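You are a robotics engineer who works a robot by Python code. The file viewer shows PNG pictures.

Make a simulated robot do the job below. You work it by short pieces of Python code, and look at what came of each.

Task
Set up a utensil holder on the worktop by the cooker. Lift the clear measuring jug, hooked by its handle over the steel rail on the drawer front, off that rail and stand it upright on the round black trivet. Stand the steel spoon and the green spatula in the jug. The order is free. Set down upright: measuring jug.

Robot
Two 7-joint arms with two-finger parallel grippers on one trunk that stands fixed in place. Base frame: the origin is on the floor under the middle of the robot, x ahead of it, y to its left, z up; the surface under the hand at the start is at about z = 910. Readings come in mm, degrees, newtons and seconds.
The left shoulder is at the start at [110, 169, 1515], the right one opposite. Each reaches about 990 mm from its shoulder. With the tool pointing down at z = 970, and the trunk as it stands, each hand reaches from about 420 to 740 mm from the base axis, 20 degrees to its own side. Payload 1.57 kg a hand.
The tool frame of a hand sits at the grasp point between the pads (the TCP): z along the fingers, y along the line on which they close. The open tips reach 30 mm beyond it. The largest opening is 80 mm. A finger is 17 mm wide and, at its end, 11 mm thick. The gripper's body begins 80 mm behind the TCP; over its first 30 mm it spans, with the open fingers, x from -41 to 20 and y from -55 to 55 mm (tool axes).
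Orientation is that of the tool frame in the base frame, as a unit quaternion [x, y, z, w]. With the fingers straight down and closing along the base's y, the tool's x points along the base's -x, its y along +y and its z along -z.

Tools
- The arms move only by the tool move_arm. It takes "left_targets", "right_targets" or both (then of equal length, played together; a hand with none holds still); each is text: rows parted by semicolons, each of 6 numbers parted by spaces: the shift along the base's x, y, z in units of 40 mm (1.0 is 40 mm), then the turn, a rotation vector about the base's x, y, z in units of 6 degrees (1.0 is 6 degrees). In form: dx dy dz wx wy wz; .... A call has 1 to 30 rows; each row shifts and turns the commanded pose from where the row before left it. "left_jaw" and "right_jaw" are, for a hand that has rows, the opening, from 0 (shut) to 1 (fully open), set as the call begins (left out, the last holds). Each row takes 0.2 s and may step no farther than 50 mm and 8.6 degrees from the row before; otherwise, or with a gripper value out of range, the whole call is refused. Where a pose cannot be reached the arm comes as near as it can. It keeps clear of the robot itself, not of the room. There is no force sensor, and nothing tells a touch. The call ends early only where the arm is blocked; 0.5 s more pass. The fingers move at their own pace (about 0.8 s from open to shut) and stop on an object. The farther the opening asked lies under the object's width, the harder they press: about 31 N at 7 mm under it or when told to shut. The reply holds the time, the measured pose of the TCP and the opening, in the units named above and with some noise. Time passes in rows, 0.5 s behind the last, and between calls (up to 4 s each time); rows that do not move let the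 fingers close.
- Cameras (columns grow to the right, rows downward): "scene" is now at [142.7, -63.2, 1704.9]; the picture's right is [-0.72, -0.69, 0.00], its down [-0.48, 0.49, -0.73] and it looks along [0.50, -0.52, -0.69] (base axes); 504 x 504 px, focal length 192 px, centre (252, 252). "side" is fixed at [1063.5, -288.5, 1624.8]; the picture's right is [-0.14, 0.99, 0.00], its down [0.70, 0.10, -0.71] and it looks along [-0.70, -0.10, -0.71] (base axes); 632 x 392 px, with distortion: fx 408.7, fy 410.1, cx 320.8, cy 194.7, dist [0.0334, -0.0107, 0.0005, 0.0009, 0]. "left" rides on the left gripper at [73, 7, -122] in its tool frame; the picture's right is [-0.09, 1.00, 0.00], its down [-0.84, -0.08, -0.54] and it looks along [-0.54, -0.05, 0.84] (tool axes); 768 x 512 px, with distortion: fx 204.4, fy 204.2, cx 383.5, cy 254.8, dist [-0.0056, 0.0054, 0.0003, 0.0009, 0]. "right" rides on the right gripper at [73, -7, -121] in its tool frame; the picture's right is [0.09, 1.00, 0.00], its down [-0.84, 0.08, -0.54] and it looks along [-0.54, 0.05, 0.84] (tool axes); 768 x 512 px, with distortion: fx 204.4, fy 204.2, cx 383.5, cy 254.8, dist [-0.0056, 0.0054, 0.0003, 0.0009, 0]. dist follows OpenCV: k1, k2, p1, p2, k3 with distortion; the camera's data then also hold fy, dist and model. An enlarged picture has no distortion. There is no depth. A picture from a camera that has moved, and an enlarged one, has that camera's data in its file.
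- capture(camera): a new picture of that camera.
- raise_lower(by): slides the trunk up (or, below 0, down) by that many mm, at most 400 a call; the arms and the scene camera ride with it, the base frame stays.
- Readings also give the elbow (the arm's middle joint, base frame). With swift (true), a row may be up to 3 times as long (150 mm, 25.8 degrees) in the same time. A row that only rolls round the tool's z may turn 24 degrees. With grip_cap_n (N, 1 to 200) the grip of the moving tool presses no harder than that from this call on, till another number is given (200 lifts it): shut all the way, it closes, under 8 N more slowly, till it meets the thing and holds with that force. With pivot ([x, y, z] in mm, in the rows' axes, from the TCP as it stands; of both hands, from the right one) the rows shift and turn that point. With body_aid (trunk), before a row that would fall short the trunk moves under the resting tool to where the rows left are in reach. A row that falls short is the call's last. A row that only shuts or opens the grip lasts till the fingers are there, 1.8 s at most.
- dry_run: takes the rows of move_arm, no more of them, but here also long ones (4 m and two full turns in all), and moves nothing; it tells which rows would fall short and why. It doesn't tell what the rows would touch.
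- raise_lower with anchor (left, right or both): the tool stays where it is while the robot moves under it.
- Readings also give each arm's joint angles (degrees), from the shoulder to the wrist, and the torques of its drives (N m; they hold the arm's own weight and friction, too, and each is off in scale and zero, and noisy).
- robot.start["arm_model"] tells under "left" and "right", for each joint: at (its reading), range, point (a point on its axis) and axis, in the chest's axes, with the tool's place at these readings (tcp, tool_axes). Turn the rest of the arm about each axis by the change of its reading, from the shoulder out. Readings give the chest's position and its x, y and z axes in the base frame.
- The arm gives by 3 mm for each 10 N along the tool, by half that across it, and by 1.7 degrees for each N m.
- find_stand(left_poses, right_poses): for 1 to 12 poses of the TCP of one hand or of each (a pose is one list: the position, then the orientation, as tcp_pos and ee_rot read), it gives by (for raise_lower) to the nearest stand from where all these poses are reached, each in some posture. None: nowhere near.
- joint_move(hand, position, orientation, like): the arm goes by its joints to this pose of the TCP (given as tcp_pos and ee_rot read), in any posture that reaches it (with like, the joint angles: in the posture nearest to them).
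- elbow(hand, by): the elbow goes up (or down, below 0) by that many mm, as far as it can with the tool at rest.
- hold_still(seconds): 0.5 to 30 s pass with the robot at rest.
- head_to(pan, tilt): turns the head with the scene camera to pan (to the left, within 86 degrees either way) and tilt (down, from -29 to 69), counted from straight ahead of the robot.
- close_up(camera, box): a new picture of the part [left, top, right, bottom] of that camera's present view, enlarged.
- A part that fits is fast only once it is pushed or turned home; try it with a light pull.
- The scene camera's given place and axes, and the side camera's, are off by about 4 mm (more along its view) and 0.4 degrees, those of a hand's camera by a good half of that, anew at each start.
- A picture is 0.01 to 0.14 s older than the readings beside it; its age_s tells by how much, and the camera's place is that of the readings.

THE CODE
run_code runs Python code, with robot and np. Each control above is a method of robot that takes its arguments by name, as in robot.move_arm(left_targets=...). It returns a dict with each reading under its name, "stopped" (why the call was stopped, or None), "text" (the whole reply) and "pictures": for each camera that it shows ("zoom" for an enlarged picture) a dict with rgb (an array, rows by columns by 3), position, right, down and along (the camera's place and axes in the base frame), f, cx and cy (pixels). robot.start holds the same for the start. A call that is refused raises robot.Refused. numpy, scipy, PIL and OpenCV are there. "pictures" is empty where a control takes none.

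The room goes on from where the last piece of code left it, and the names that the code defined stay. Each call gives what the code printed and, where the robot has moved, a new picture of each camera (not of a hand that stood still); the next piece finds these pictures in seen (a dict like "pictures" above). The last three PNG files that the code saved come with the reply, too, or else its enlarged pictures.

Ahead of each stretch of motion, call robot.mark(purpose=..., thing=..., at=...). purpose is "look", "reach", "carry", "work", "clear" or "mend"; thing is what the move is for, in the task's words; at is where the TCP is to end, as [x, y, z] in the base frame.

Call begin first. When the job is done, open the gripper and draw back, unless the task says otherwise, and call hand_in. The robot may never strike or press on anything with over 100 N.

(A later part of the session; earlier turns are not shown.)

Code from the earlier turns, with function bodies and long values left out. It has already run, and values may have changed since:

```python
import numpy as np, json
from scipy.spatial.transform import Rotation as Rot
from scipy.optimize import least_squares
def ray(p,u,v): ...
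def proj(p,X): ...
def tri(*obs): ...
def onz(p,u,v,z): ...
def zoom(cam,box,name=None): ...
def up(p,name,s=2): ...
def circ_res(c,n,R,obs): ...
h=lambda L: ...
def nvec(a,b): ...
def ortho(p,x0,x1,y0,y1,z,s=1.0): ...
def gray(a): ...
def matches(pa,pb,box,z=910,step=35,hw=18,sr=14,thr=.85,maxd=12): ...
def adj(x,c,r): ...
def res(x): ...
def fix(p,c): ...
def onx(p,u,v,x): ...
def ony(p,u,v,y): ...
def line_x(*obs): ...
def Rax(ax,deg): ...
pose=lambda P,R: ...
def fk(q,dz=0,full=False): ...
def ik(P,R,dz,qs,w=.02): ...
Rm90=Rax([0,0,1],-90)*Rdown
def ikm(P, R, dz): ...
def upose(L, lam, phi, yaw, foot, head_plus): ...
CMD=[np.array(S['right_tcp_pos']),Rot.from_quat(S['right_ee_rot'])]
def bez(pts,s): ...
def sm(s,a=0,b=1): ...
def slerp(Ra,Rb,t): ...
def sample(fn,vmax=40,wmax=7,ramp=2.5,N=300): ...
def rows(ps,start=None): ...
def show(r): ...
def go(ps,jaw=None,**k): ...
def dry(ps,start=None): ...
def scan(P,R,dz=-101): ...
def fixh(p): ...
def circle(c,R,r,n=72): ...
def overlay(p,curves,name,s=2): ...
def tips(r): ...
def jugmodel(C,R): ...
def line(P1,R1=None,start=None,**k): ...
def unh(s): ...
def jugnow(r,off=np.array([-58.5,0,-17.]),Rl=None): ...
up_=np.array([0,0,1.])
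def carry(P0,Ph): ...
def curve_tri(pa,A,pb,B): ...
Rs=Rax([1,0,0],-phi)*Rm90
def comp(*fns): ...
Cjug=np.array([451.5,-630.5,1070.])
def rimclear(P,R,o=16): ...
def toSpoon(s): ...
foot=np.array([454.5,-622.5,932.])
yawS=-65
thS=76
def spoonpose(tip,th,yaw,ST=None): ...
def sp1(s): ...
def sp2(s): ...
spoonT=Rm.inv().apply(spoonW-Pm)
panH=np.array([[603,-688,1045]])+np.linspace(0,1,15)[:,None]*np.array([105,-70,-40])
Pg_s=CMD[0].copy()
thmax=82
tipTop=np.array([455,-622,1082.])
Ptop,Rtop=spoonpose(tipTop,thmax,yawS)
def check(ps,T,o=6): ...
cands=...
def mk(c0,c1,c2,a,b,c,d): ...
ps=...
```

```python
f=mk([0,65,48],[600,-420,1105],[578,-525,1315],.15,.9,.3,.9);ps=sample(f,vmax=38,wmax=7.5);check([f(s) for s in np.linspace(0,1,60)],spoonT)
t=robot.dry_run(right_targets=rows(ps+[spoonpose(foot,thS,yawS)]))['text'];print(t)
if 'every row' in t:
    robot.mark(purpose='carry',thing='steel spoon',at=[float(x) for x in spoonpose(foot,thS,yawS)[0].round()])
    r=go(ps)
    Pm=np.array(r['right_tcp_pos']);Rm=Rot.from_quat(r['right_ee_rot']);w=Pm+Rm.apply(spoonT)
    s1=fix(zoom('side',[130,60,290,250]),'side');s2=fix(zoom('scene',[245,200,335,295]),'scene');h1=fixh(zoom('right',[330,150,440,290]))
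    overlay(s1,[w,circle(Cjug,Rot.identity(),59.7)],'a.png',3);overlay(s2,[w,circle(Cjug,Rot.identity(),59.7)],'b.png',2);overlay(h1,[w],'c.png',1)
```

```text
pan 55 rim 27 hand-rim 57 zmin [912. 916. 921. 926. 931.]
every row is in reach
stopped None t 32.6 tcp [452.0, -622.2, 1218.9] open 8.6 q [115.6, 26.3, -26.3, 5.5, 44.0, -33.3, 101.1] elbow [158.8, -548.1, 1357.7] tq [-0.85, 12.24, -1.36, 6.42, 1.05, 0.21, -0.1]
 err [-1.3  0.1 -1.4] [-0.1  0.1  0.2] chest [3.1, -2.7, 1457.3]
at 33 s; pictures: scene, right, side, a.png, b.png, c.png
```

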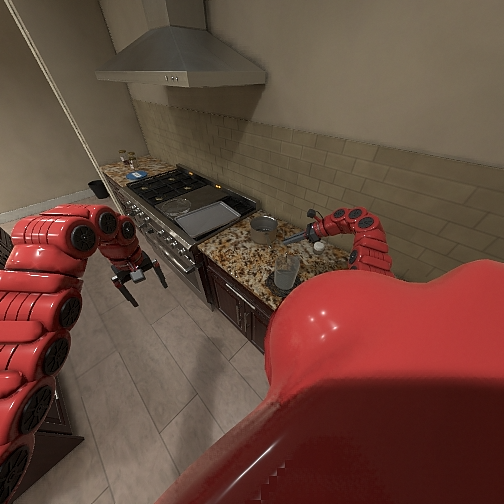

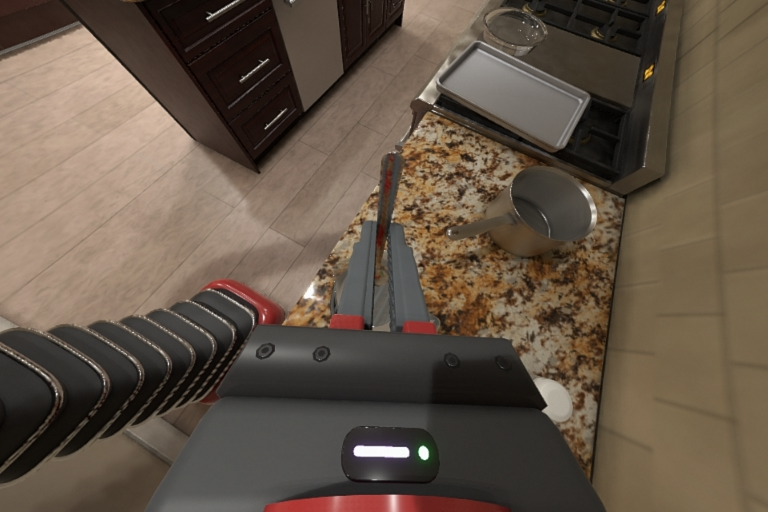

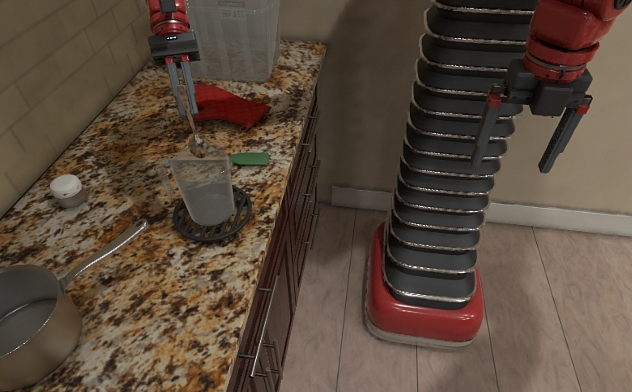

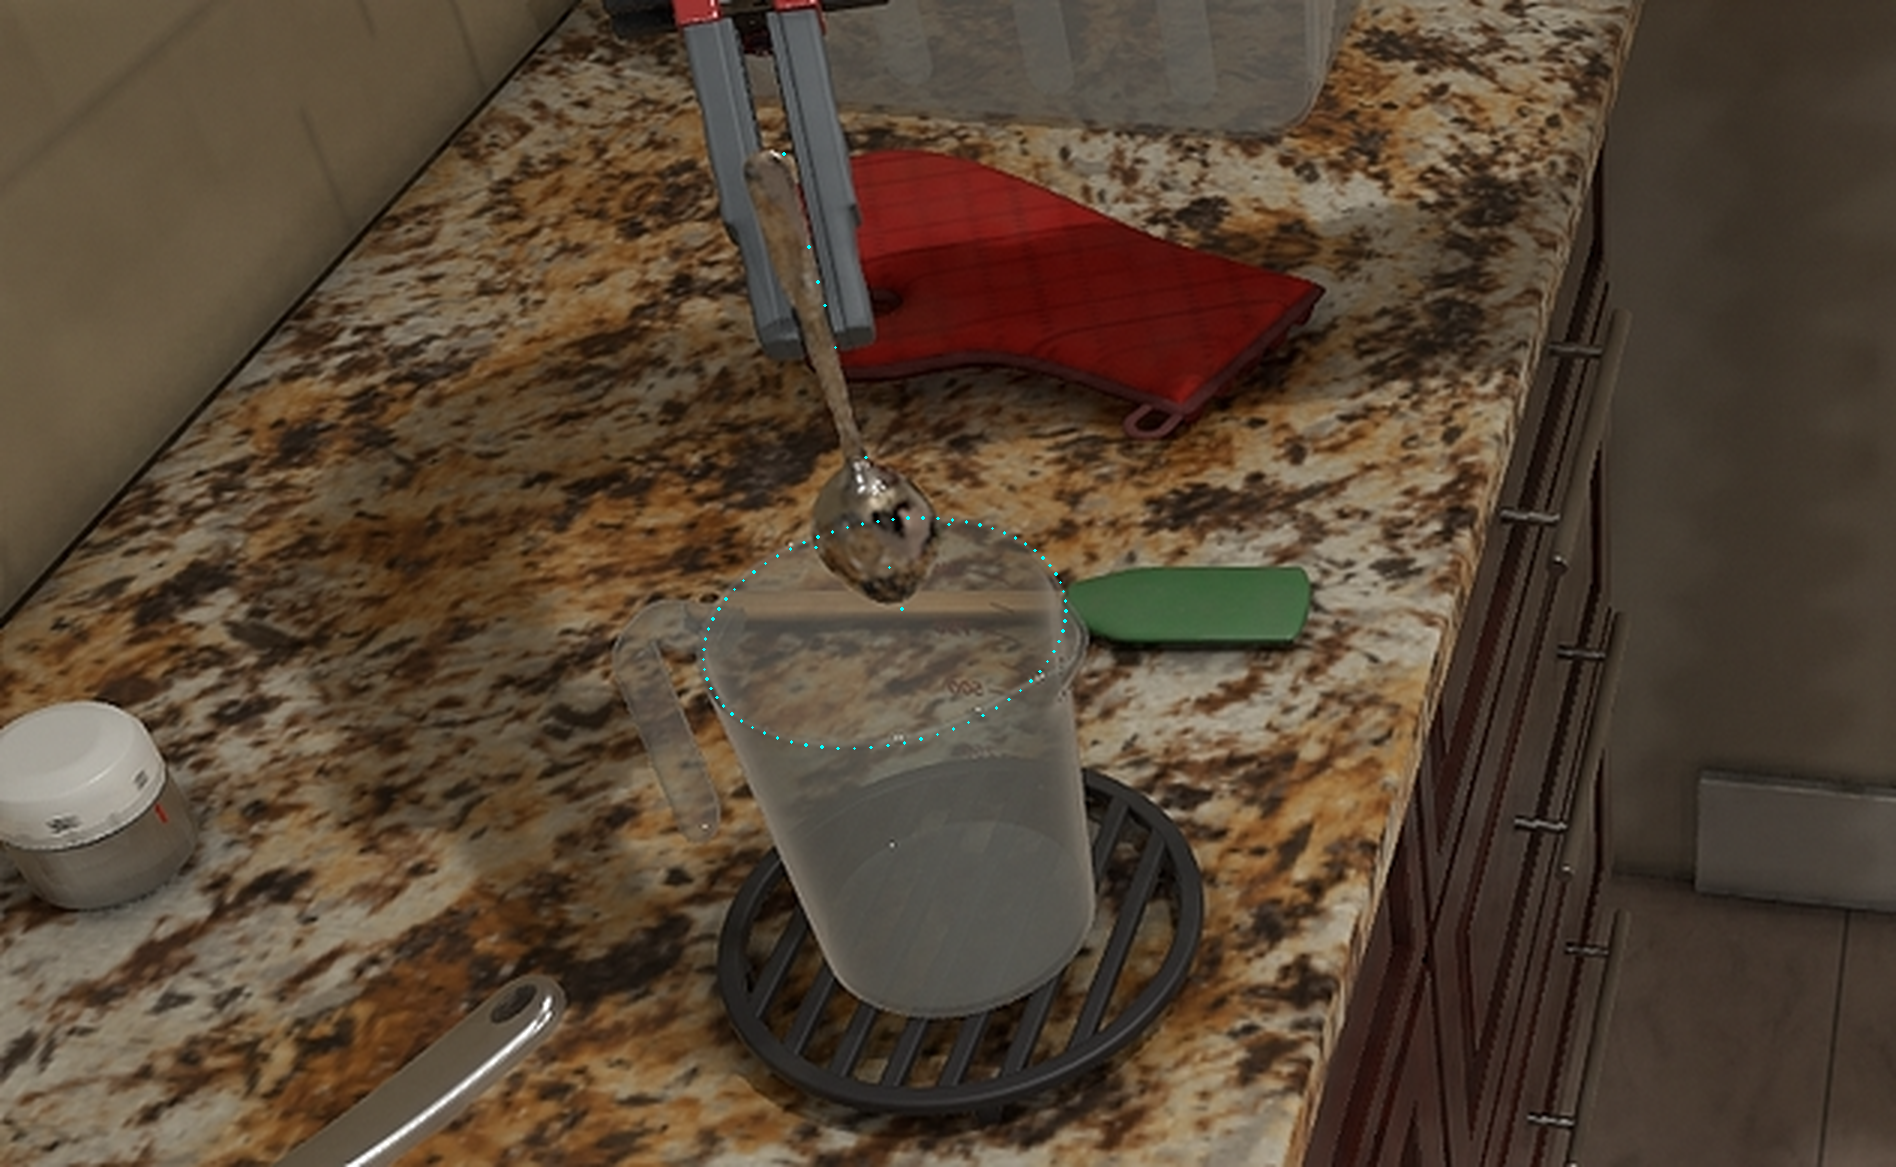

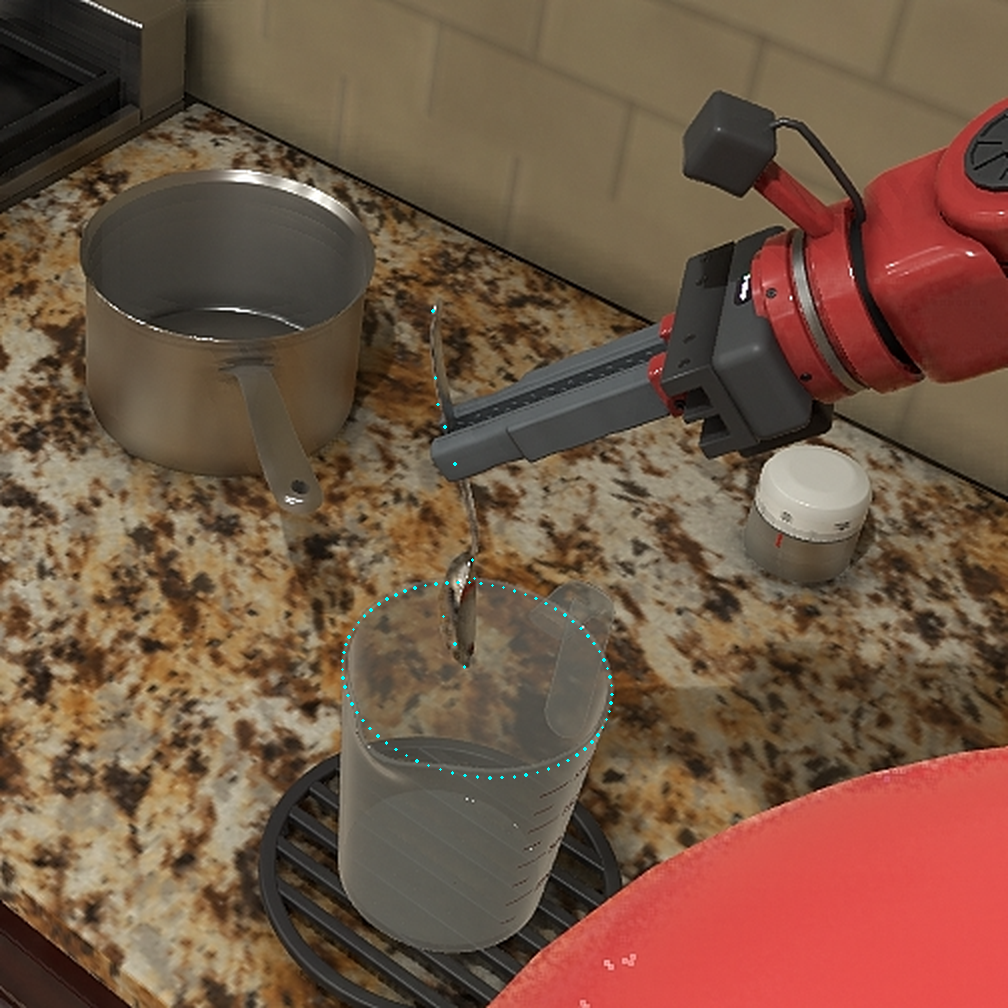

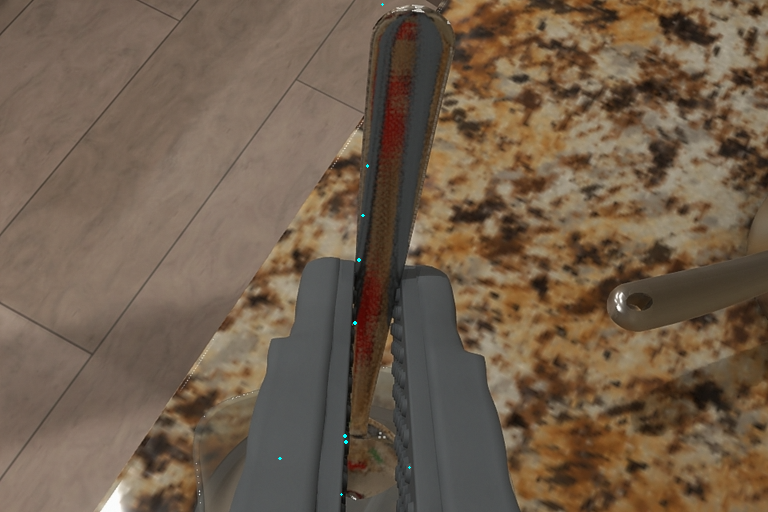

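```python
tipm,e=tri((s1,(893-1)/3,(602-1)/3),(s2,467/2,668/2));print(tipm,e,w[0])
spoonT[0]=Rm.inv().apply((tipm+w[0])/2-Pm)
foot=np.array([455,-621.5,932.]);thS=75.5
t0=CMD[0]+CMD[1].apply(spoonT[0])
ins=sample(lambda s:spoonpose(t0*(1-s)+foot*s,thmax+(thS-thmax)*sm(s,.1,1),yawS),vmax=26,ramp=3)
print([round(rimclear(P,R,6)) for P,R in ins])
t=robot.dry_run(right_targets=rows(ins))['text'];print(t)
if 'every row' in t:
    r=go(ins)
    Pm=np.array(r['right_tcp_pos']);Rm=Rot.from_quat(r['right_ee_rot']);w=Pm+Rm.apply(spoonT);print(w[0])
    s1=fix(zoom('side',[140,100,280,250]),'side');s2=fix(zoom('scene',[255,225,330,300]),'scene')
    mdl=[circle(Cjug,Rot.identity(),59.7),circle(Cjug-[0,0,138.5],Rot.identity(),47.5)]
    overlay(s1,[w]+mdl,'a.png',2);overlay(s2,[w]+mdl,'b.png',2)
```

```text
[ 452.  -624.2 1080.9] [1.7, 1.7] [ 453.41253168 -622.08199877 1080.62548742]
[122, 109, 87, 64, 42, 22, 7, 11, 14]
every row is in reach
stopped None t 34.8 tcp [466.9, -613.1, 1067.4] open 8.6 q [108.5, 23.9, -23.5, 1.7, 32.5, -27.9, 88.1] elbow [188.6, -538.1, 1291.6] tq [-1.5, 12.77, -2.77, 5.42, 0.92, -0.03, -0.13]
 err [-1.3  1.1 -1.9] [ 0.  -0.1  0.1] chest [3.3, -2.6, 1457.3]
[ 453.84230035 -620.39059127  930.06963327]
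at 35 s; pictures: scene, right, side, a.png, b.png
```

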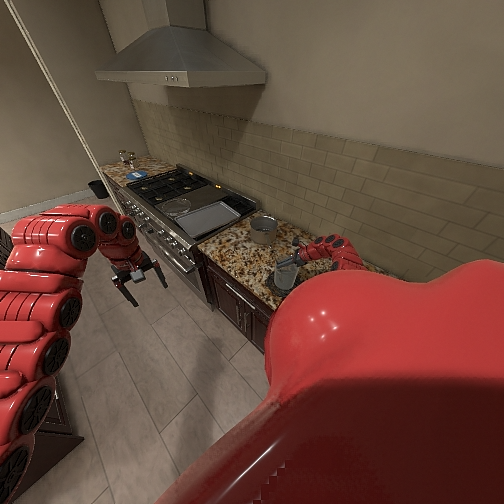

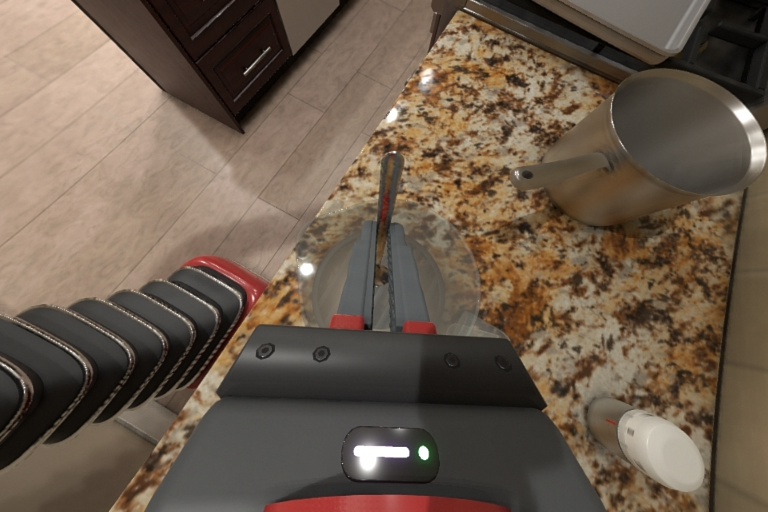

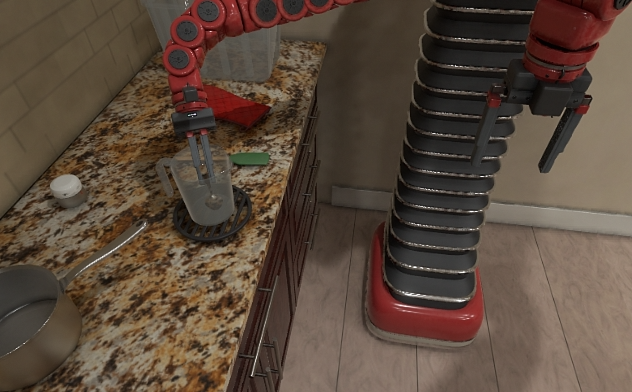

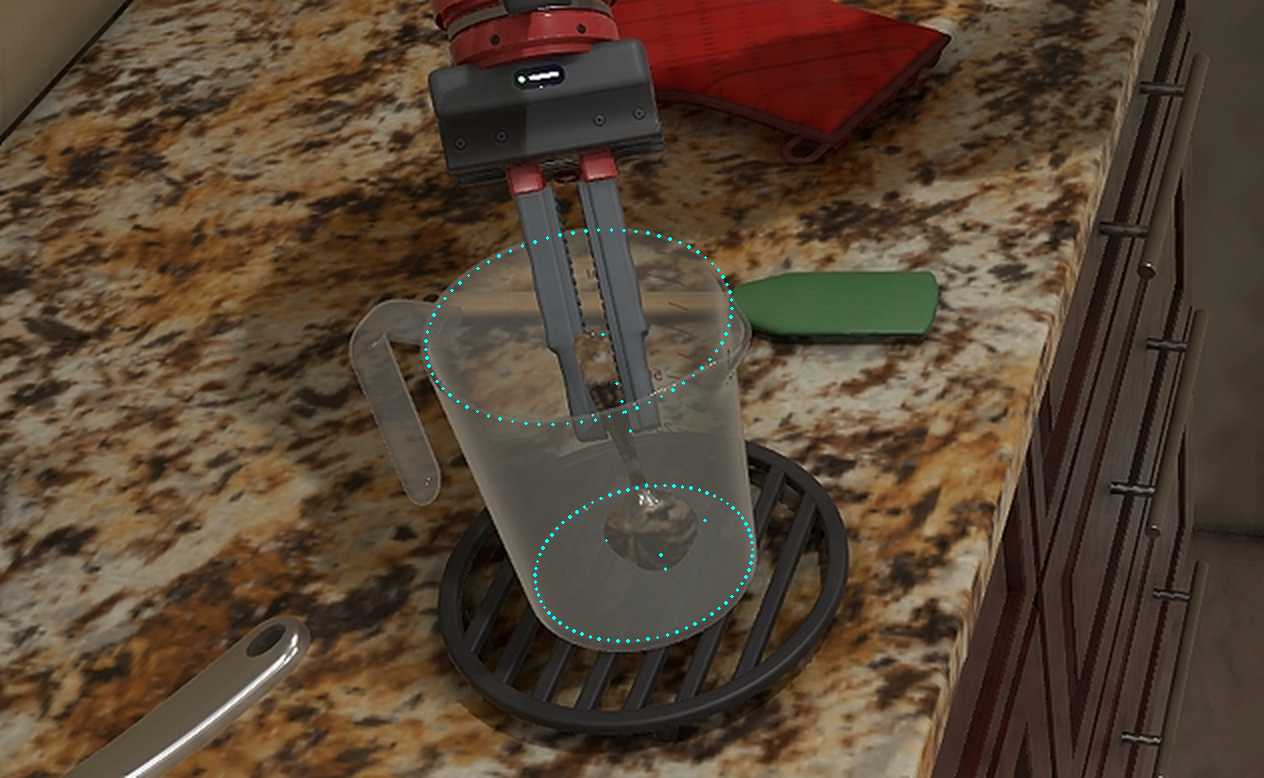

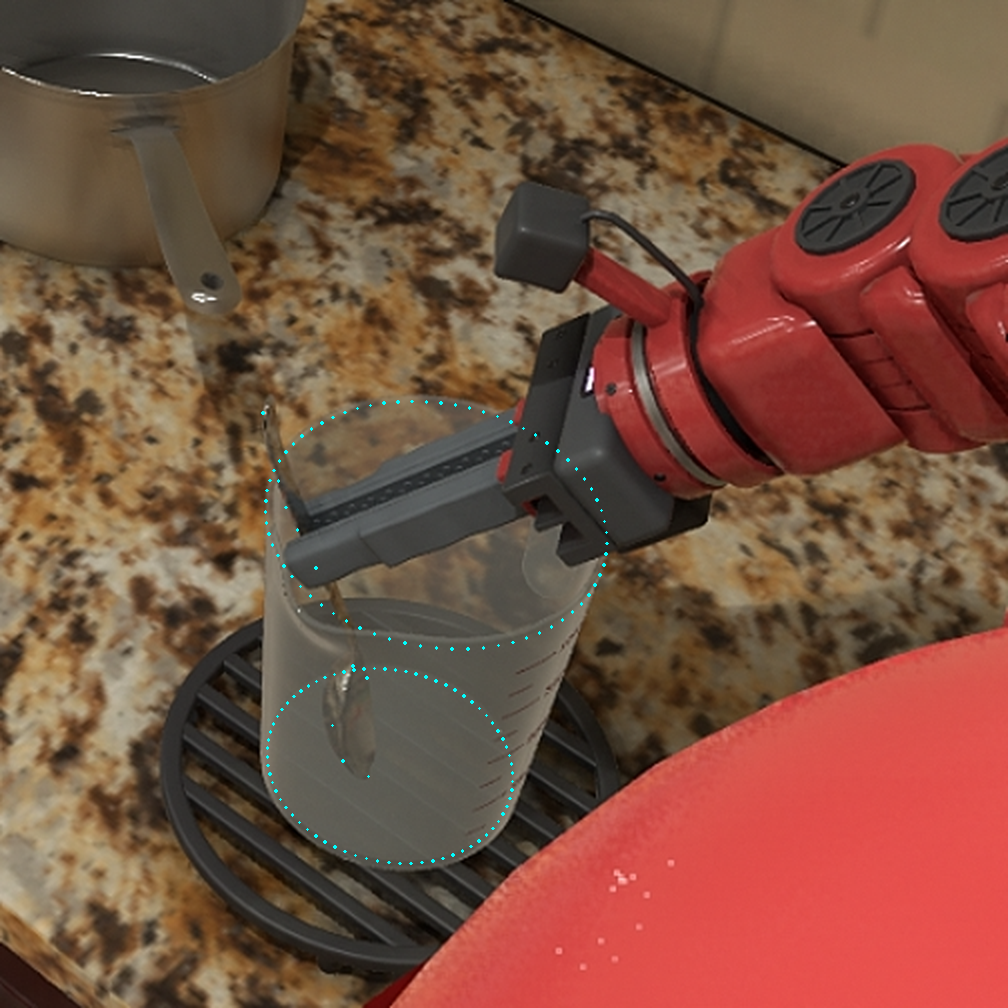

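```python
dsp=np.array([0.157,-0.988,0]);dsp/=np.linalg.norm(dsp);headEnd=np.array([239.5,-549.6,914.])
Lg=212
def spatgrasp(phi2=0,Lg=Lg):
    R=Rax([0,0,1],9.0)*Rax([1,0,0],phi2)*Rm90
    tip=headEnd+dsp*Lg;tip[2]=911.3+8.5*abs(np.sin(np.radians(phi2)))*.7
    return tip-R.apply([0,0,30]),R
side_=np.array([0.988,0.157,0])
spatW=np.array([headEnd+dsp*l+side_*w+[0,0,z] for l,w,z in[(0,0,0),(6,-27,0),(6,27,0),(30,-27,1),(30,27,1),(55,-27,2),(55,27,2),(78,-27,2),(78,27,2),(105,-13,3),(105,13,3),(30,0,1),(60,0,2),(130,0,3.5),(160,0,3.5),(200,0,3.5),(240,0,3.5),(268,0,3.5)]])
def spatpose(tip,lam,head,Pq,Rq,T=None):
    T=Rq.inv().apply(spatW-Pq) if T is None else T
    R=Rax([0,0,1],head+90)*Rax([1,0,0],-(90-lam))*Rax([0,0,1],-9)*Rq
    return np.array(tip)-R.apply(T[0]),R
for dzz in(29,0,-30,-60,-90):
    out=[]
    for ph in(-10,-5,0):
        out.append(round(ikm(*spatgrasp(ph),dzz)[1]))
    Pq,Rq=spatgrasp(0)
    o2=[round(ikm(*spatpose([445,-639,932+hh],16,hd,Pq,Rq),dzz)[1]) for hd in(-81,-100,-120) for hh in(0,155)]
    print(dzz,out,o2)
```

```text
29 [0, 9, 23] [0, 37, 0, 14, 0, 0]
0 [0, 1, 15] [10, 0, 0, 0, 0, 0]
-30 [0, 0, 8] [16, 0, 0, 0, 0, 0]
-60 [0, 0, 1] [20, 0, 0, 0, 0, 0]
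-90 [0, 0, 0] [22, 0, 0, 0, 0, 0]
at 35 s; pictures: none, as the robot has not moved
```

```python
Lg=222
Pq,Rq=spatgrasp(0,Lg);print(Pq)
DZ=105
P0,R0=CMD[0].copy(),CMD[1];tz0=R0.apply([0,0,1])
back=P0-tz0*38+[0,0,14]
Pov=Pq+[0,0,DZ+14]
w1=lambda s:(P0+(back-P0)*s,R0)
w2=lambda s:(bez([back,back+(back-P0)*1.3,[340,-700,1175],Pov+[5,3,55],Pov],s),slerp(R0,Rq,sm(s,.05,.95)))
p2=sample(comp(w1,w2),vmax=36,wmax=7)
for P,R in p2:print(P.round(0),round(rimclear(P,R,11)))
dry(p2+[(Pq+[0,0,DZ],Rq)])
sh=lambda ps:[(P+[0,0,DZ],R) for P,R in ps]
spatT=Rq.inv().apply(spatW-Pq)
def mk2(hd,a,b,c,d,c1,c2,lamtop=10,top=(446,-641,1088)):
    Pt,Rt=spatpose(top,lamtop,hd,Pq,Rq)
    def f(s):
        return bez([Pq,Pq+[0,0,70],c1,c2,Pt+[-8,0,30],Pt],s),Rax([0,0,1],9+(hd+81)*sm(s,c,d))*Rax([1,0,0],-(90-lamtop)*sm(s,a,b))*Rm90
    return f
for hd in(-100,-115):
    f=mk2(hd,.12,.9,.3,.95,[285,-745,1150],[350,-700,1360])
    ps=[f(s) for s in np.linspace(.1,1,10)]+[spatpose([445,-639,932+hh],16,hd,Pq,Rq) for hh in(100,50,0)]
    check([f(s) for s in np.linspace(0,1,60)],spatT,10)
    dry(p2[::2]+[p2[-1]]+sh([(Pq,Rq)]+ps))
```

```text
[ 274.3401886  -768.84908497  941.3       ]
[ 463. -617. 1078.] 10
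[ 450. -622. 1099.] 23
[ 431. -633. 1126.] 42
[ 409. -647. 1142.] 47
[ 394. -659. 1148.] 47
[ 381. -670. 1150.] 51
[ 369. -680. 1150.] 57
[ 358. -689. 1149.] 64
[ 348. -699. 1147.] 66
[ 337. -709. 1143.] 71
[ 327. -718. 1137.] 78
[ 317. -728. 1131.] 86
[ 306. -738. 1122.] 97
[ 296. -748. 1111.] 110
[ 284. -760. 1093.] 127
[ 276. -767. 1071.] 133
[ 274. -769. 1060.] 128
18 right hand would fall short: row 9, 10, 11, 13, 15, 16, 18 (row 9: the arm can't take that pose from this posture; short by 8.0 mm and 3.0 degrees; the last pose is in reach with the trunk moved by -100.0 mm; with body_aid the robot looks for a place from which the rows are in reach)
pan 145 rim 17 hand-rim 103 zmin [914. 920. 927. 934. 941.]
24 right hand would fall short: row 5, 6, 7, 8, 9, 10, 11, 12, 15, 16 (row 5: the arm can't take that pose from this posture; short by 8.0 mm and 3.0 degrees; another posture of the arm reaches the last pose; with body_aid the robot looks for a place from which the rows are in reach)
pan 146 rim 14 hand-rim 103 zmin [914. 920. 927. 934. 941.]
24 right hand would fall short: row 5, 6, 7, 8, 9, 10, 11, 12, 15, 16 (row 5: the arm can't take that pose from this posture; short by 8.0 mm and 3.0 degrees; another posture of the arm reaches the last pose; with body_aid the robot looks for a place from which the rows are in reach)
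at 35 s; pictures: scene, side
```

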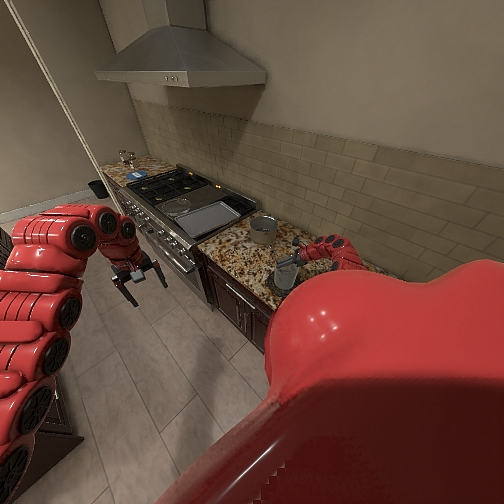

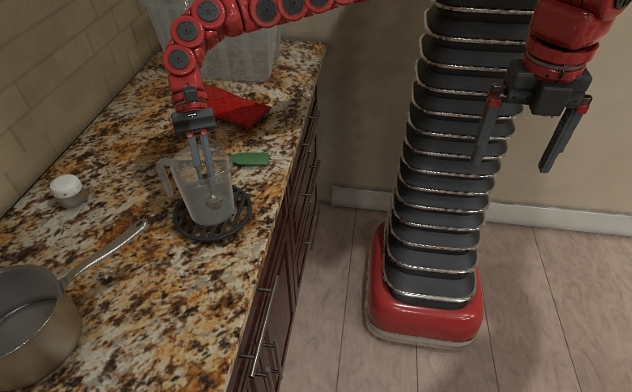

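```python
Lg=208;phi2=-3
Pq,Rq=spatgrasp(phi2,Lg);print(Pq)
Pov=Pq+[0,0,DZ+14]
for c1,c2,a,b in[([370,-640,1165],[10,40,70],0,.8),([360,-620,1160],[15,60,75],0,.8),([370,-640,1165],[10,40,70],.1,1)]:
    w2=lambda s:(bez([back,back+(back-P0)*1.1,c1,Pov+c2,Pov],s),slerp(R0,Rq,sm(s,a,b)))
    p2=sample(comp(w1,w2),vmax=36,wmax=7)
    print([round(rimclear(P,R,11)) for P,R in p2])
    dry(p2+[(Pq+[0,0,DZ],Rq)])
```

```text
[ 271.89744517 -753.47181768  941.57028498]
[10, 22, 39, 41, 41, 41, 42, 44, 47, 48, 49, 50, 52, 58, 70, 93, 117, 122, 120]
20 every row is in reach
[10, 22, 38, 40, 39, 39, 41, 44, 46, 47, 48, 49, 51, 57, 70, 93, 115, 120, 120]
20 every row is in reach
[10, 23, 42, 45, 44, 46, 48, 51, 54, 55, 60, 68, 79, 94, 115, 122, 120]
18 every row is in reach
at 35 s; pictures: scene, side
```

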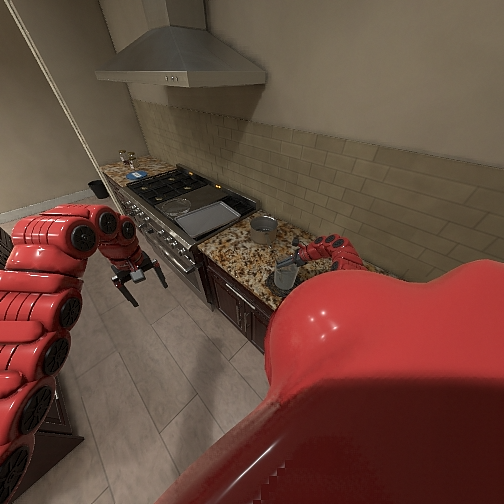

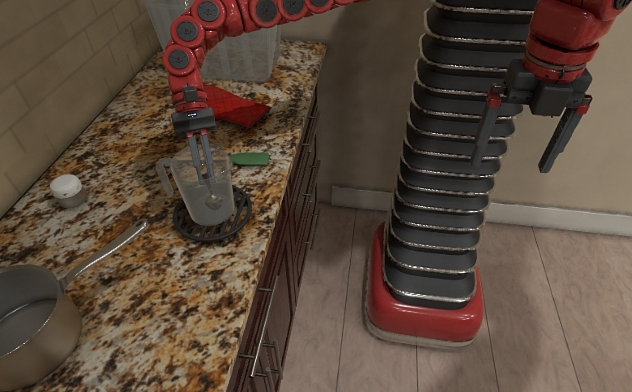

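```python
robot.mark(purpose='clear',thing='steel spoon',at=[float(x) for x in p2[3][0].round()])
r=go([tuple(CMD)],jaw=0.28)
r=go(p2[:4])
s1=fix(zoom('side',[140,100,280,250]),'side');s2=fix(zoom('scene',[255,225,330,300]),'scene');h1=fixh(zoom('right',[280,150,490,340]))
overlay(s1,mdl,'a.png',2);overlay(s2,mdl,'b.png',2);overlay(h1,mdl,'c.png',1)
```

```text
stopped None t 35.3 tcp [467.9, -613.4, 1067.1] open 22.5 q [108.5, 23.9, -23.6, 1.6, 32.5, -27.8, 88.1] elbow [188.6, -538.1, 1291.6] tq [-0.06, 13.33, -2.19, 5.28, 0.87, -0.02, -0.05]
 err [-0.3  0.8 -2.2] [0.1 0.2 0.1] chest [3.3, -2.6, 1457.4]
stopped None t 36.7 tcp [408.7, -638.3, 1139.6] open 22.5 q [114.2, 26.0, -24.2, 3.9, 33.8, -33.1, 88.1] elbow [150.3, -551.7, 1339.4] tq [-1.13, 13.16, -1.71, 5.62, 0.9, 0.02, -0.11]
 err [-0.1  0.2 -1.5] [0.4 0.2 0.1] chest [3.4, -3.0, 1457.3]
at 37 s; pictures: scene, right, side, a.png, b.png, c.png
```

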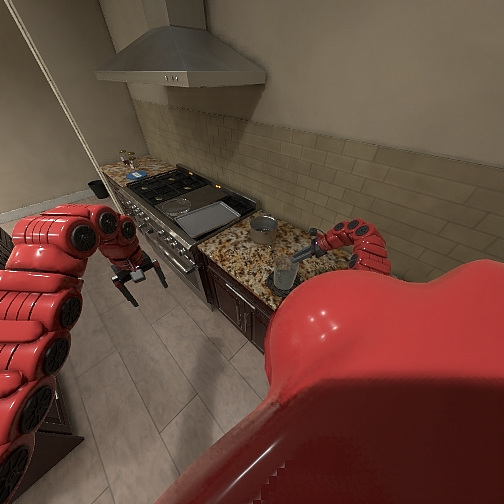

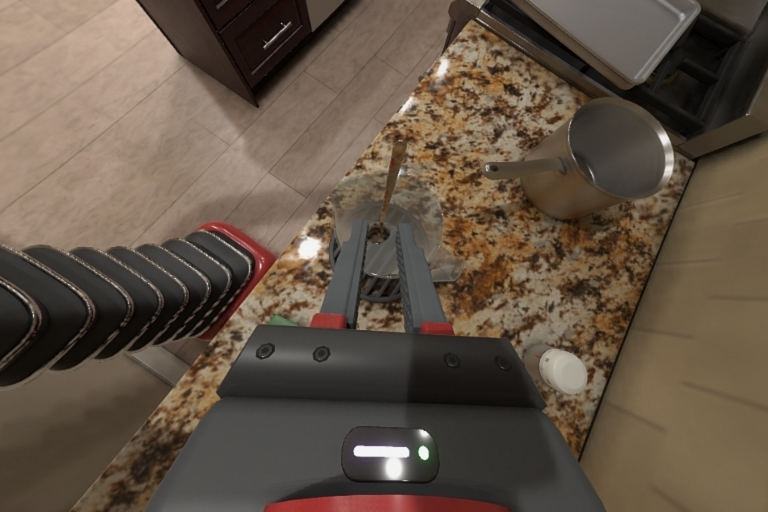

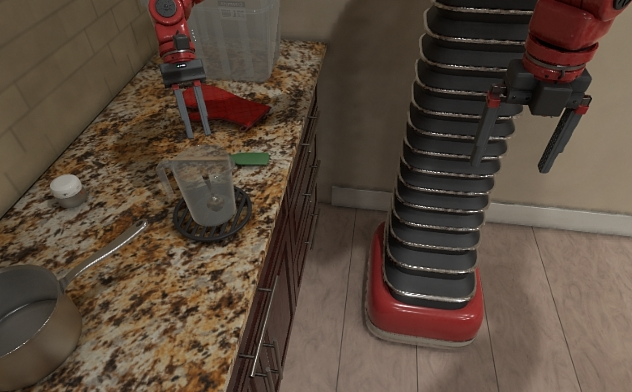

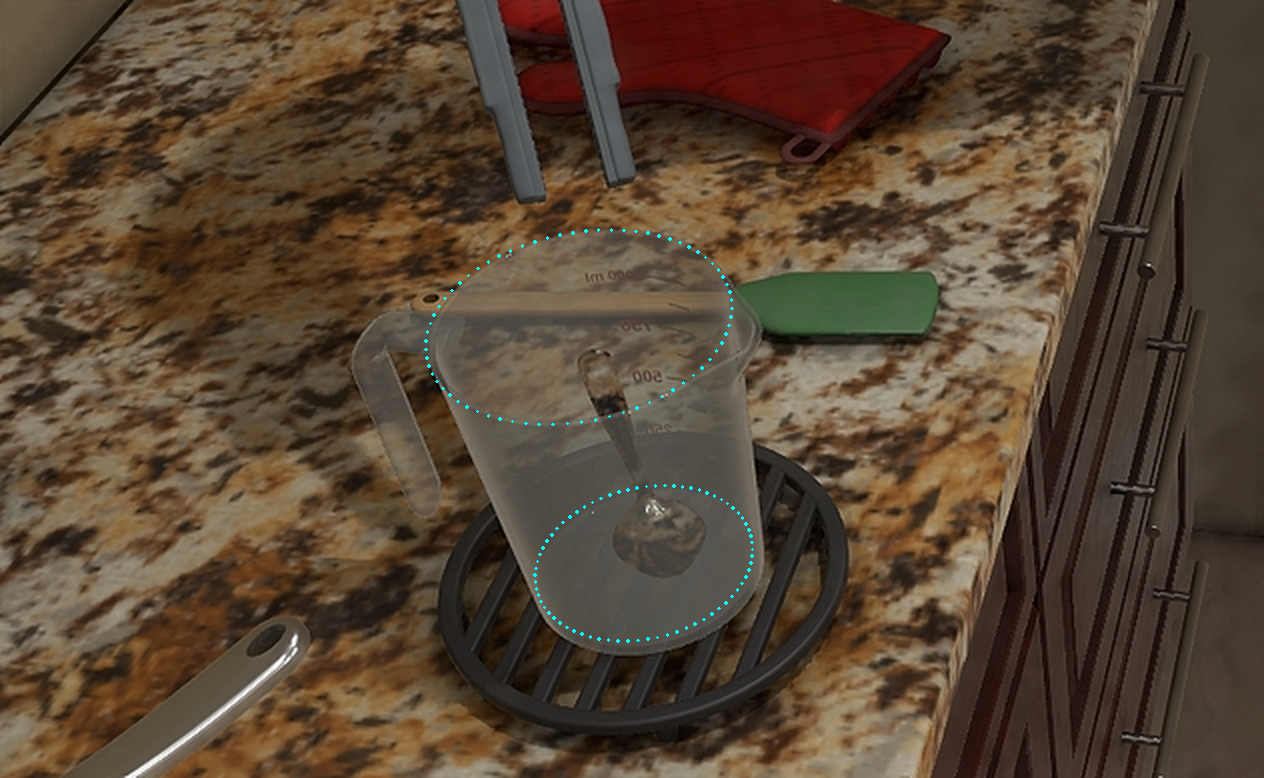

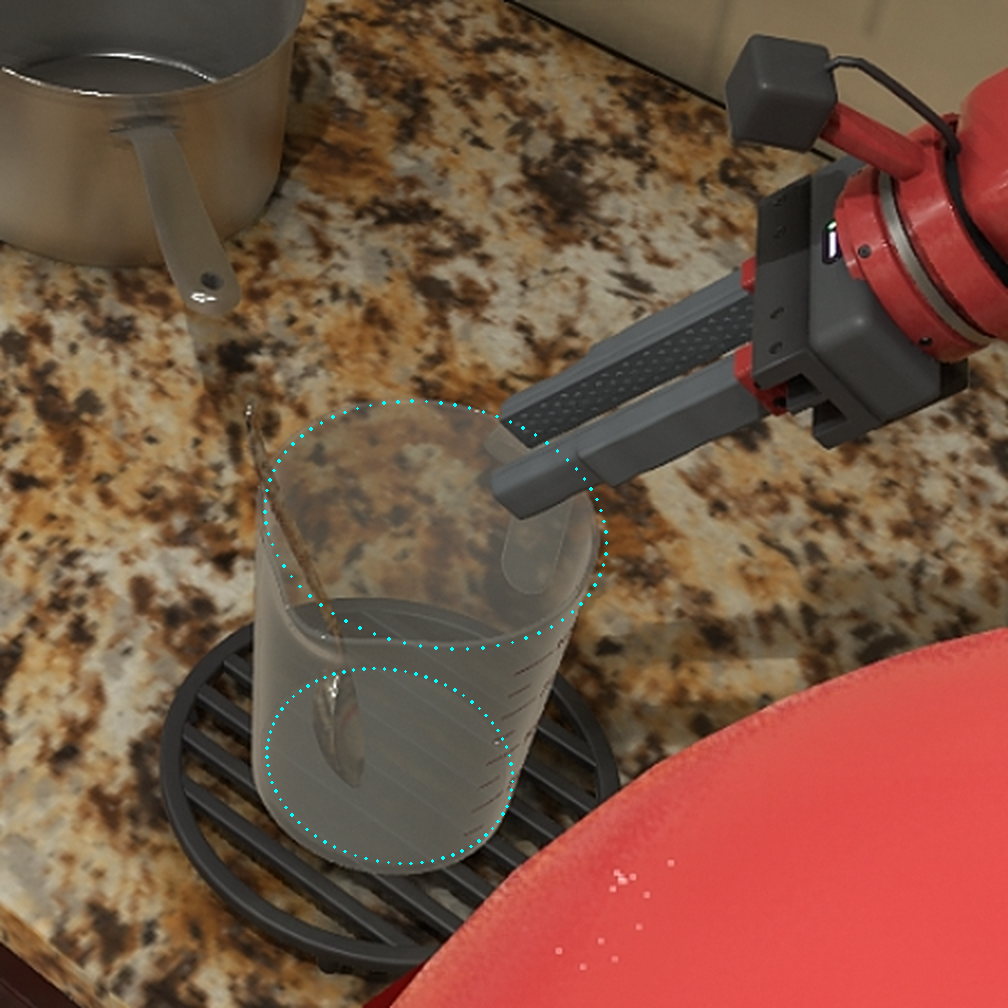

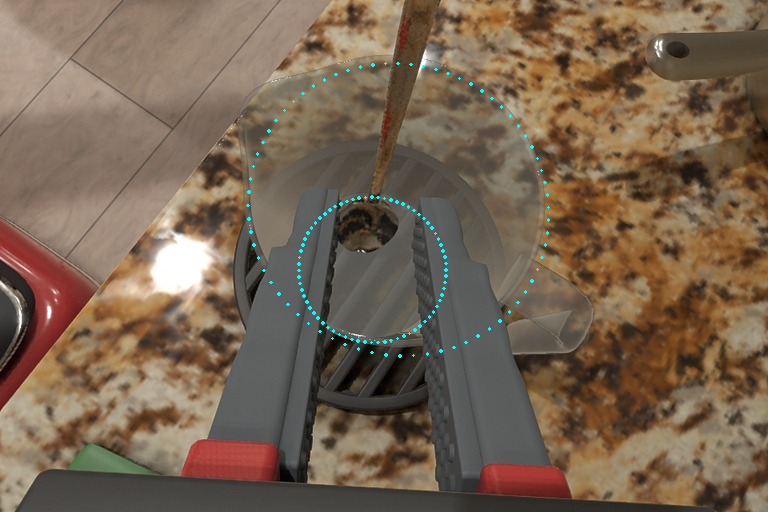

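```python
rim2=[(s1,h([(432,350),(450,392),(500,419),(560,425),(620,413),(680,385),(470,283),(540,243),(620,230),(700,255)])),(s2,h([(262,500),(290,440),(350,407),(420,400),(600,540),(575,598),(520,635),(450,650)])),(h1,[(545,200),(530,130),(490,83),(440,60),(247,200),(262,262)])]
f_=least_squares(lambda x:circ_res(x[:3],up_,x[3],rim2),[452,-630,1070,60]);print(f_.x.round(1),np.round(f_.fun,1))
sTip=tri((s1,665/2,577/2),(s2,356/2,787/2),(h1,362,251));sEnd=tri((s1,594/2,349/2),(s2,249/2,404/2));sNeck=tri((s1,648/2,495/2),(s2,340/2,672/2),(h1,374,197))
print(sTip,sEnd,sNeck,'spout',tri((s1,762/2,328/2),(h1,243,108),(s2,322/2,642/2)))
robot.mark(purpose='reach',thing='green spatula',at=[float(x) for x in Pq.round()])
CMD[0]=CMD[0].copy()
rest=sample(lambda s:w2(.17+.83*s),vmax=36,wmax=7)
print(np.array([p for p,_ in rest]).round(0)[:3],CMD[0])
dry(rest)
```

```text
[ 453.6 -627.8 1071.8   59.3] [-0.7  0.1  0.4  0.2 -1.1 -1.5 -2.1 -0.6  0.6 -1.2 -1.5 -0.7 -0.2  0.
  1.   0.2  0.4  1.8 -0.6  1.8  2.4  1.1 -0.3  0.2]
(array([ 456.8, -618.1,  926.3]), [2.2, 2.2, 1.2]) (array([ 510.9, -594.8, 1111.3]), [0.1, 0.1]) (array([ 469.3, -610.8,  991.8]), [0.8, 2.5, 2.5]) spout (array([ 445.5, -557.6, 1070.5]), [0.4, 1.0, 0.9])
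[[ 415. -636. 1138.]
 [ 405. -640. 1143.]
 [ 392. -646. 1146.]] [ 408.76218877 -638.46056952 1141.0689903 ]
15 every row is in reach
at 37 s; pictures: scene, side
```

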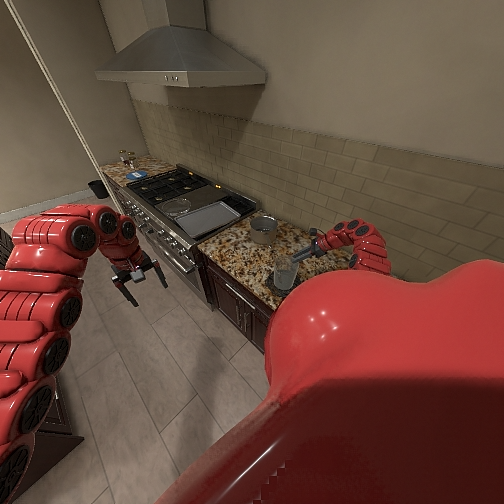

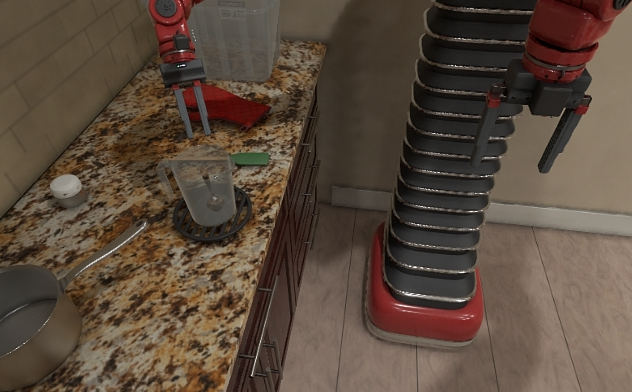

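```python
ss=np.linspace(0,.5,201);s0=ss[np.argmin([np.linalg.norm(w2(s)[0]-CMD[0]) for s in ss])]
rest=sample(lambda s:w2(s0+(1-s0)*s),vmax=36,wmax=7)
Cjug=np.array([453.6,-627.8,1070.5])
rimp=np.r_[circle(Cjug,Rot.identity(),60),circle(Cjug-[0,0,30],Rot.identity(),58),circle(Cjug-[0,0,60],Rot.identity(),56),[[445.5,-557,1070],[456,-561,1070],[435,-562,1070]]]
# spoon at rest
a_,b_=np.array([456.8,-618.1,930.]),np.array([510.9,-594.8,1112.]);u_=(b_-a_)/np.linalg.norm(b_-a_);v_=np.cross(u_,[0,0,1]);v_/=np.linalg.norm(v_);n_=np.cross(v_,u_)
n_*=np.sign(n_[2])
spoonRest=np.array([a_+u_*l+v_*w_+n_*z for l,ww,z in[(0,0,0),(8,11,0),(18,17,1),(32,21,2),(46,19,4),(58,11,6),(66,3,7),(85,4,7),(105,5,4),(125,5,1),(145,6,-1),(165,6,-1),(178,6,0),(191,4,0)] for w_ in(-ww,0,ww)])
spatD=np.array([headEnd+dsp*l+side_*w_*hw+[0,0,z+dz_] for l,hw,z,th in[(2,20,0,1),(6,27,0,1),(18,27,.5,2),(30,27,1,3),(42,27,1.5,3),(55,27,2,4),(66,27,2,5),(78,27,2,5),(92,20,3,6),(105,13,3,7)]+[(l,9,3.5,4.5) for l in range(115,270,12)] for w_ in(-1,-.5,0,.5,1) for dz_ in(-th,th)])
spatDT=Rq.inv().apply(spatD-Pq);spatT=Rq.inv().apply(spatW-Pq)
handT=np.array([[x,y,z] for x in(-9,9) for y in(-30,-10,10,30) for z in(30,15,0,-20,-40,-60)]+[[x,y,z] for x in(-41,-20,0,20) for y in(-55,-30,0,30,55) for z in(-80,-110,-140)])
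camT=np.array([[80,-7,-132]])+Rax([0,1,0],-33).apply([[a,b,c] for a in(-17,0,17) for b in(-17,0,17) for c in(-17,0,15)])
md=lambda A,B:np.linalg.norm(A[:,None]-B[None],axis=2).min()
def wallgap(w):
    d=w-Cjug;m=d[:,2]<2;return (57.5+d[m,2]*(10/138.5)-np.hypot(d[m,0],d[m,1])).min() if m.any() else 99
def ev(P,R):
    w=P+R.apply(spatDT);H=P+R.apply(np.r_[handT,camT])
    return [round(x) for x in(md(w,spoonRest),wallgap(w),md(H,rimp),md(H,spoonRest))]
for hd in(-95,-105,-115):
    for lam,fo in((15,(-6,-6)),(17,(-5,-3)),(19,(-4,1))):
        P,R=spatpose([Cjug[0]+fo[0],Cjug[1]+fo[1],932],lam,hd,Pq,Rq);print(hd,lam,fo,'spoon,wall,hand-rim,hand-spoon',ev(P,R))
```

```text
-95 15 (-6, -6) spoon,wall,hand-rim,hand-spoon [6, 9, 24, 25]
-95 17 (-5, -3) spoon,wall,hand-rim,hand-spoon [5, 10, 23, 26]
-95 19 (-4, 1) spoon,wall,hand-rim,hand-spoon [2, 10, 24, 27]
-105 15 (-6, -6) spoon,wall,hand-rim,hand-spoon [10, 9, 26, 24]
-105 17 (-5, -3) spoon,wall,hand-rim,hand-spoon [8, 9, 26, 26]
-105 19 (-4, 1) spoon,wall,hand-rim,hand-spoon [4, 9, 26, 27]
-115 15 (-6, -6) spoon,wall,hand-rim,hand-spoon [13, 10, 30, 27]
-115 17 (-5, -3) spoon,wall,hand-rim,hand-spoon [10, 9, 29, 29]
-115 19 (-4, 1) spoon,wall,hand-rim,hand-spoon [7, 8, 30, 31]
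at 37 s; pictures: none, as the robot has not moved
```

```python
hd=-115;lamF=16;footP=np.array([Cjug[0]-6,Cjug[1]-6,932.])
topP=np.array([Cjug[0]-6,Cjug[1]-6,1090.]);lamT=13
def mk2(c0,c1,c2,a,b,c,d,Pq=Pq):
    Pt,Rt=spatpose(topP,lamT,hd,Pq,Rq,spatT)
    def f(s):
        return bez([Pq,Pq+c0,c1,c2,Pt+[-12,0,35],Pt],s),Rax([0,0,1],9+(hd+81)*sm(s,c,d))*Rax([1,0,0],-(90-lamT)*sm(s,a,b))*Rax([0,0,1],-9)*Rq
    return f
def insP(s): return spatpose(topP*(1-s)+footP*s,lamT+(lamF-lamT)*sm(s),hd,Pq,Rq,spatT)
print([ev(*insP(s)) for s in np.linspace(0,1,8)])
for prm in[([0,10,70],[275,-720,1150],[330,-700,1380],.08,.85,.4,1),([0,15,70],[270,-700,1160],[320,-700,1390],.05,.8,.45,1),([0,10,70],[275,-730,1170],[320,-730,1390],.1,.9,.4,1)]:
    f=mk2(*prm)
    ds=[f(s) for s in np.linspace(0,1,60)]
    print('rim',round(min(md(P+R.apply(spatDT),rimp) for P,R in ds)),'spoon',round(min(md(P+R.apply(spatDT),spoonRest) for P,R in ds)),'zmin',[round((P+R.apply(spatDT))[:,2].min()) for P,R in ds[:16:2]])
    ps=[f(s) for s in np.linspace(.05,1,16)]+[insP(s) for s in(.25,.5,.75,1)]
    dry(rest[1::2]+[rest[-1]]+sh([(Pq,Rq)]+ps))
```

```text
[[56, 99, 162, 129], [48, 33, 142, 109], [39, 24, 121, 89], [32, 21, 101, 71], [25, 16, 80, 55], [14, 13, 60, 45], [11, 11, 41, 41], [13, 8, 28, 28]]
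rim 28 spoon 56 zmin [910, 923, 937, 952, 968, 981, 993, 1003]
29 every row is in reach
rim 31 spoon 56 zmin [910, 923, 937, 952, 964, 975, 985, 994]
29 every row is in reach
rim 38 spoon 56 zmin [910, 923, 938, 954, 972, 989, 1004, 1017]
29 right hand would fall short: row 15, 16, 17, 18 (row 15: joint 3, 6 at its end (1 is at the shoulder); short by 22.0 mm and 4.0 degrees; another posture of the arm reaches the last pose; with body_aid the robot looks for a place from which the rows are in reach)
at 37 s; pictures: scene, side
```

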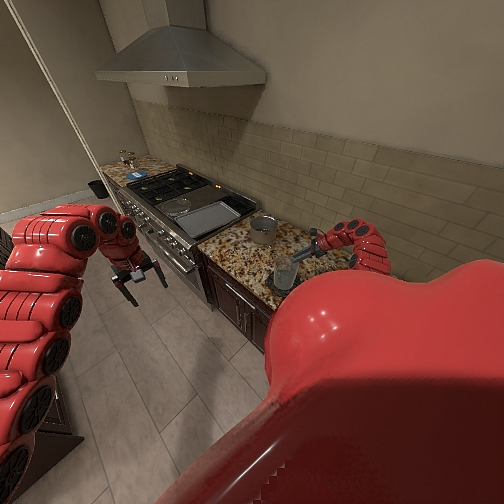

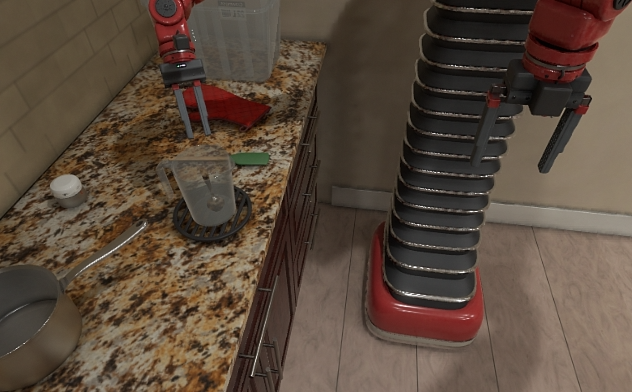

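```python
r=go(rest,jaw=0.5)
r=robot.raise_lower(by=-DZ);CMD[0]=CMD[0]-[0,0,DZ];show(r)
h1=fixh(zoom('right',[290,40,480,320]));s1=fix(zoom('side',[130,90,290,200]),'side')
overlay(h1,[spatW,tips(r)],'a.png',2);overlay(s1,[spatW,tips(r)],'b.png')
```

```text
stopped None t 40.3 tcp [271.3, -753.7, 1059.3] open 40.3 q [100.4, 30.3, -17.6, -2.3, -0.3, -26.1, 16.1] elbow [191.9, -569.2, 1377.5] tq [-0.23, 15.95, 1.37, 6.8, 0.0, 0.0, -0.12]
 err [-0.6 -0.2 -1.3] [-0.2 -0.  -0.2] chest [3.7, -2.2, 1462.7]
stopped None t 42.2 tcp [272.4, -752.9, 955.0] open 40.3 q [100.2, 30.1, -17.5, -2.2, -0.6, -26.1, 16.2] elbow [189.8, -566.3, 1273.5] tq [-0.89, 16.72, 1.4, 5.01, -0.1, 0.14, -0.11]
 err [ 0.5  0.6 -0.6] [-0.2 -0.  -0.2] chest [2.5, -1.9, 1360.5]
at 42 s; pictures: scene, right, left, side, a.png, b.png
```

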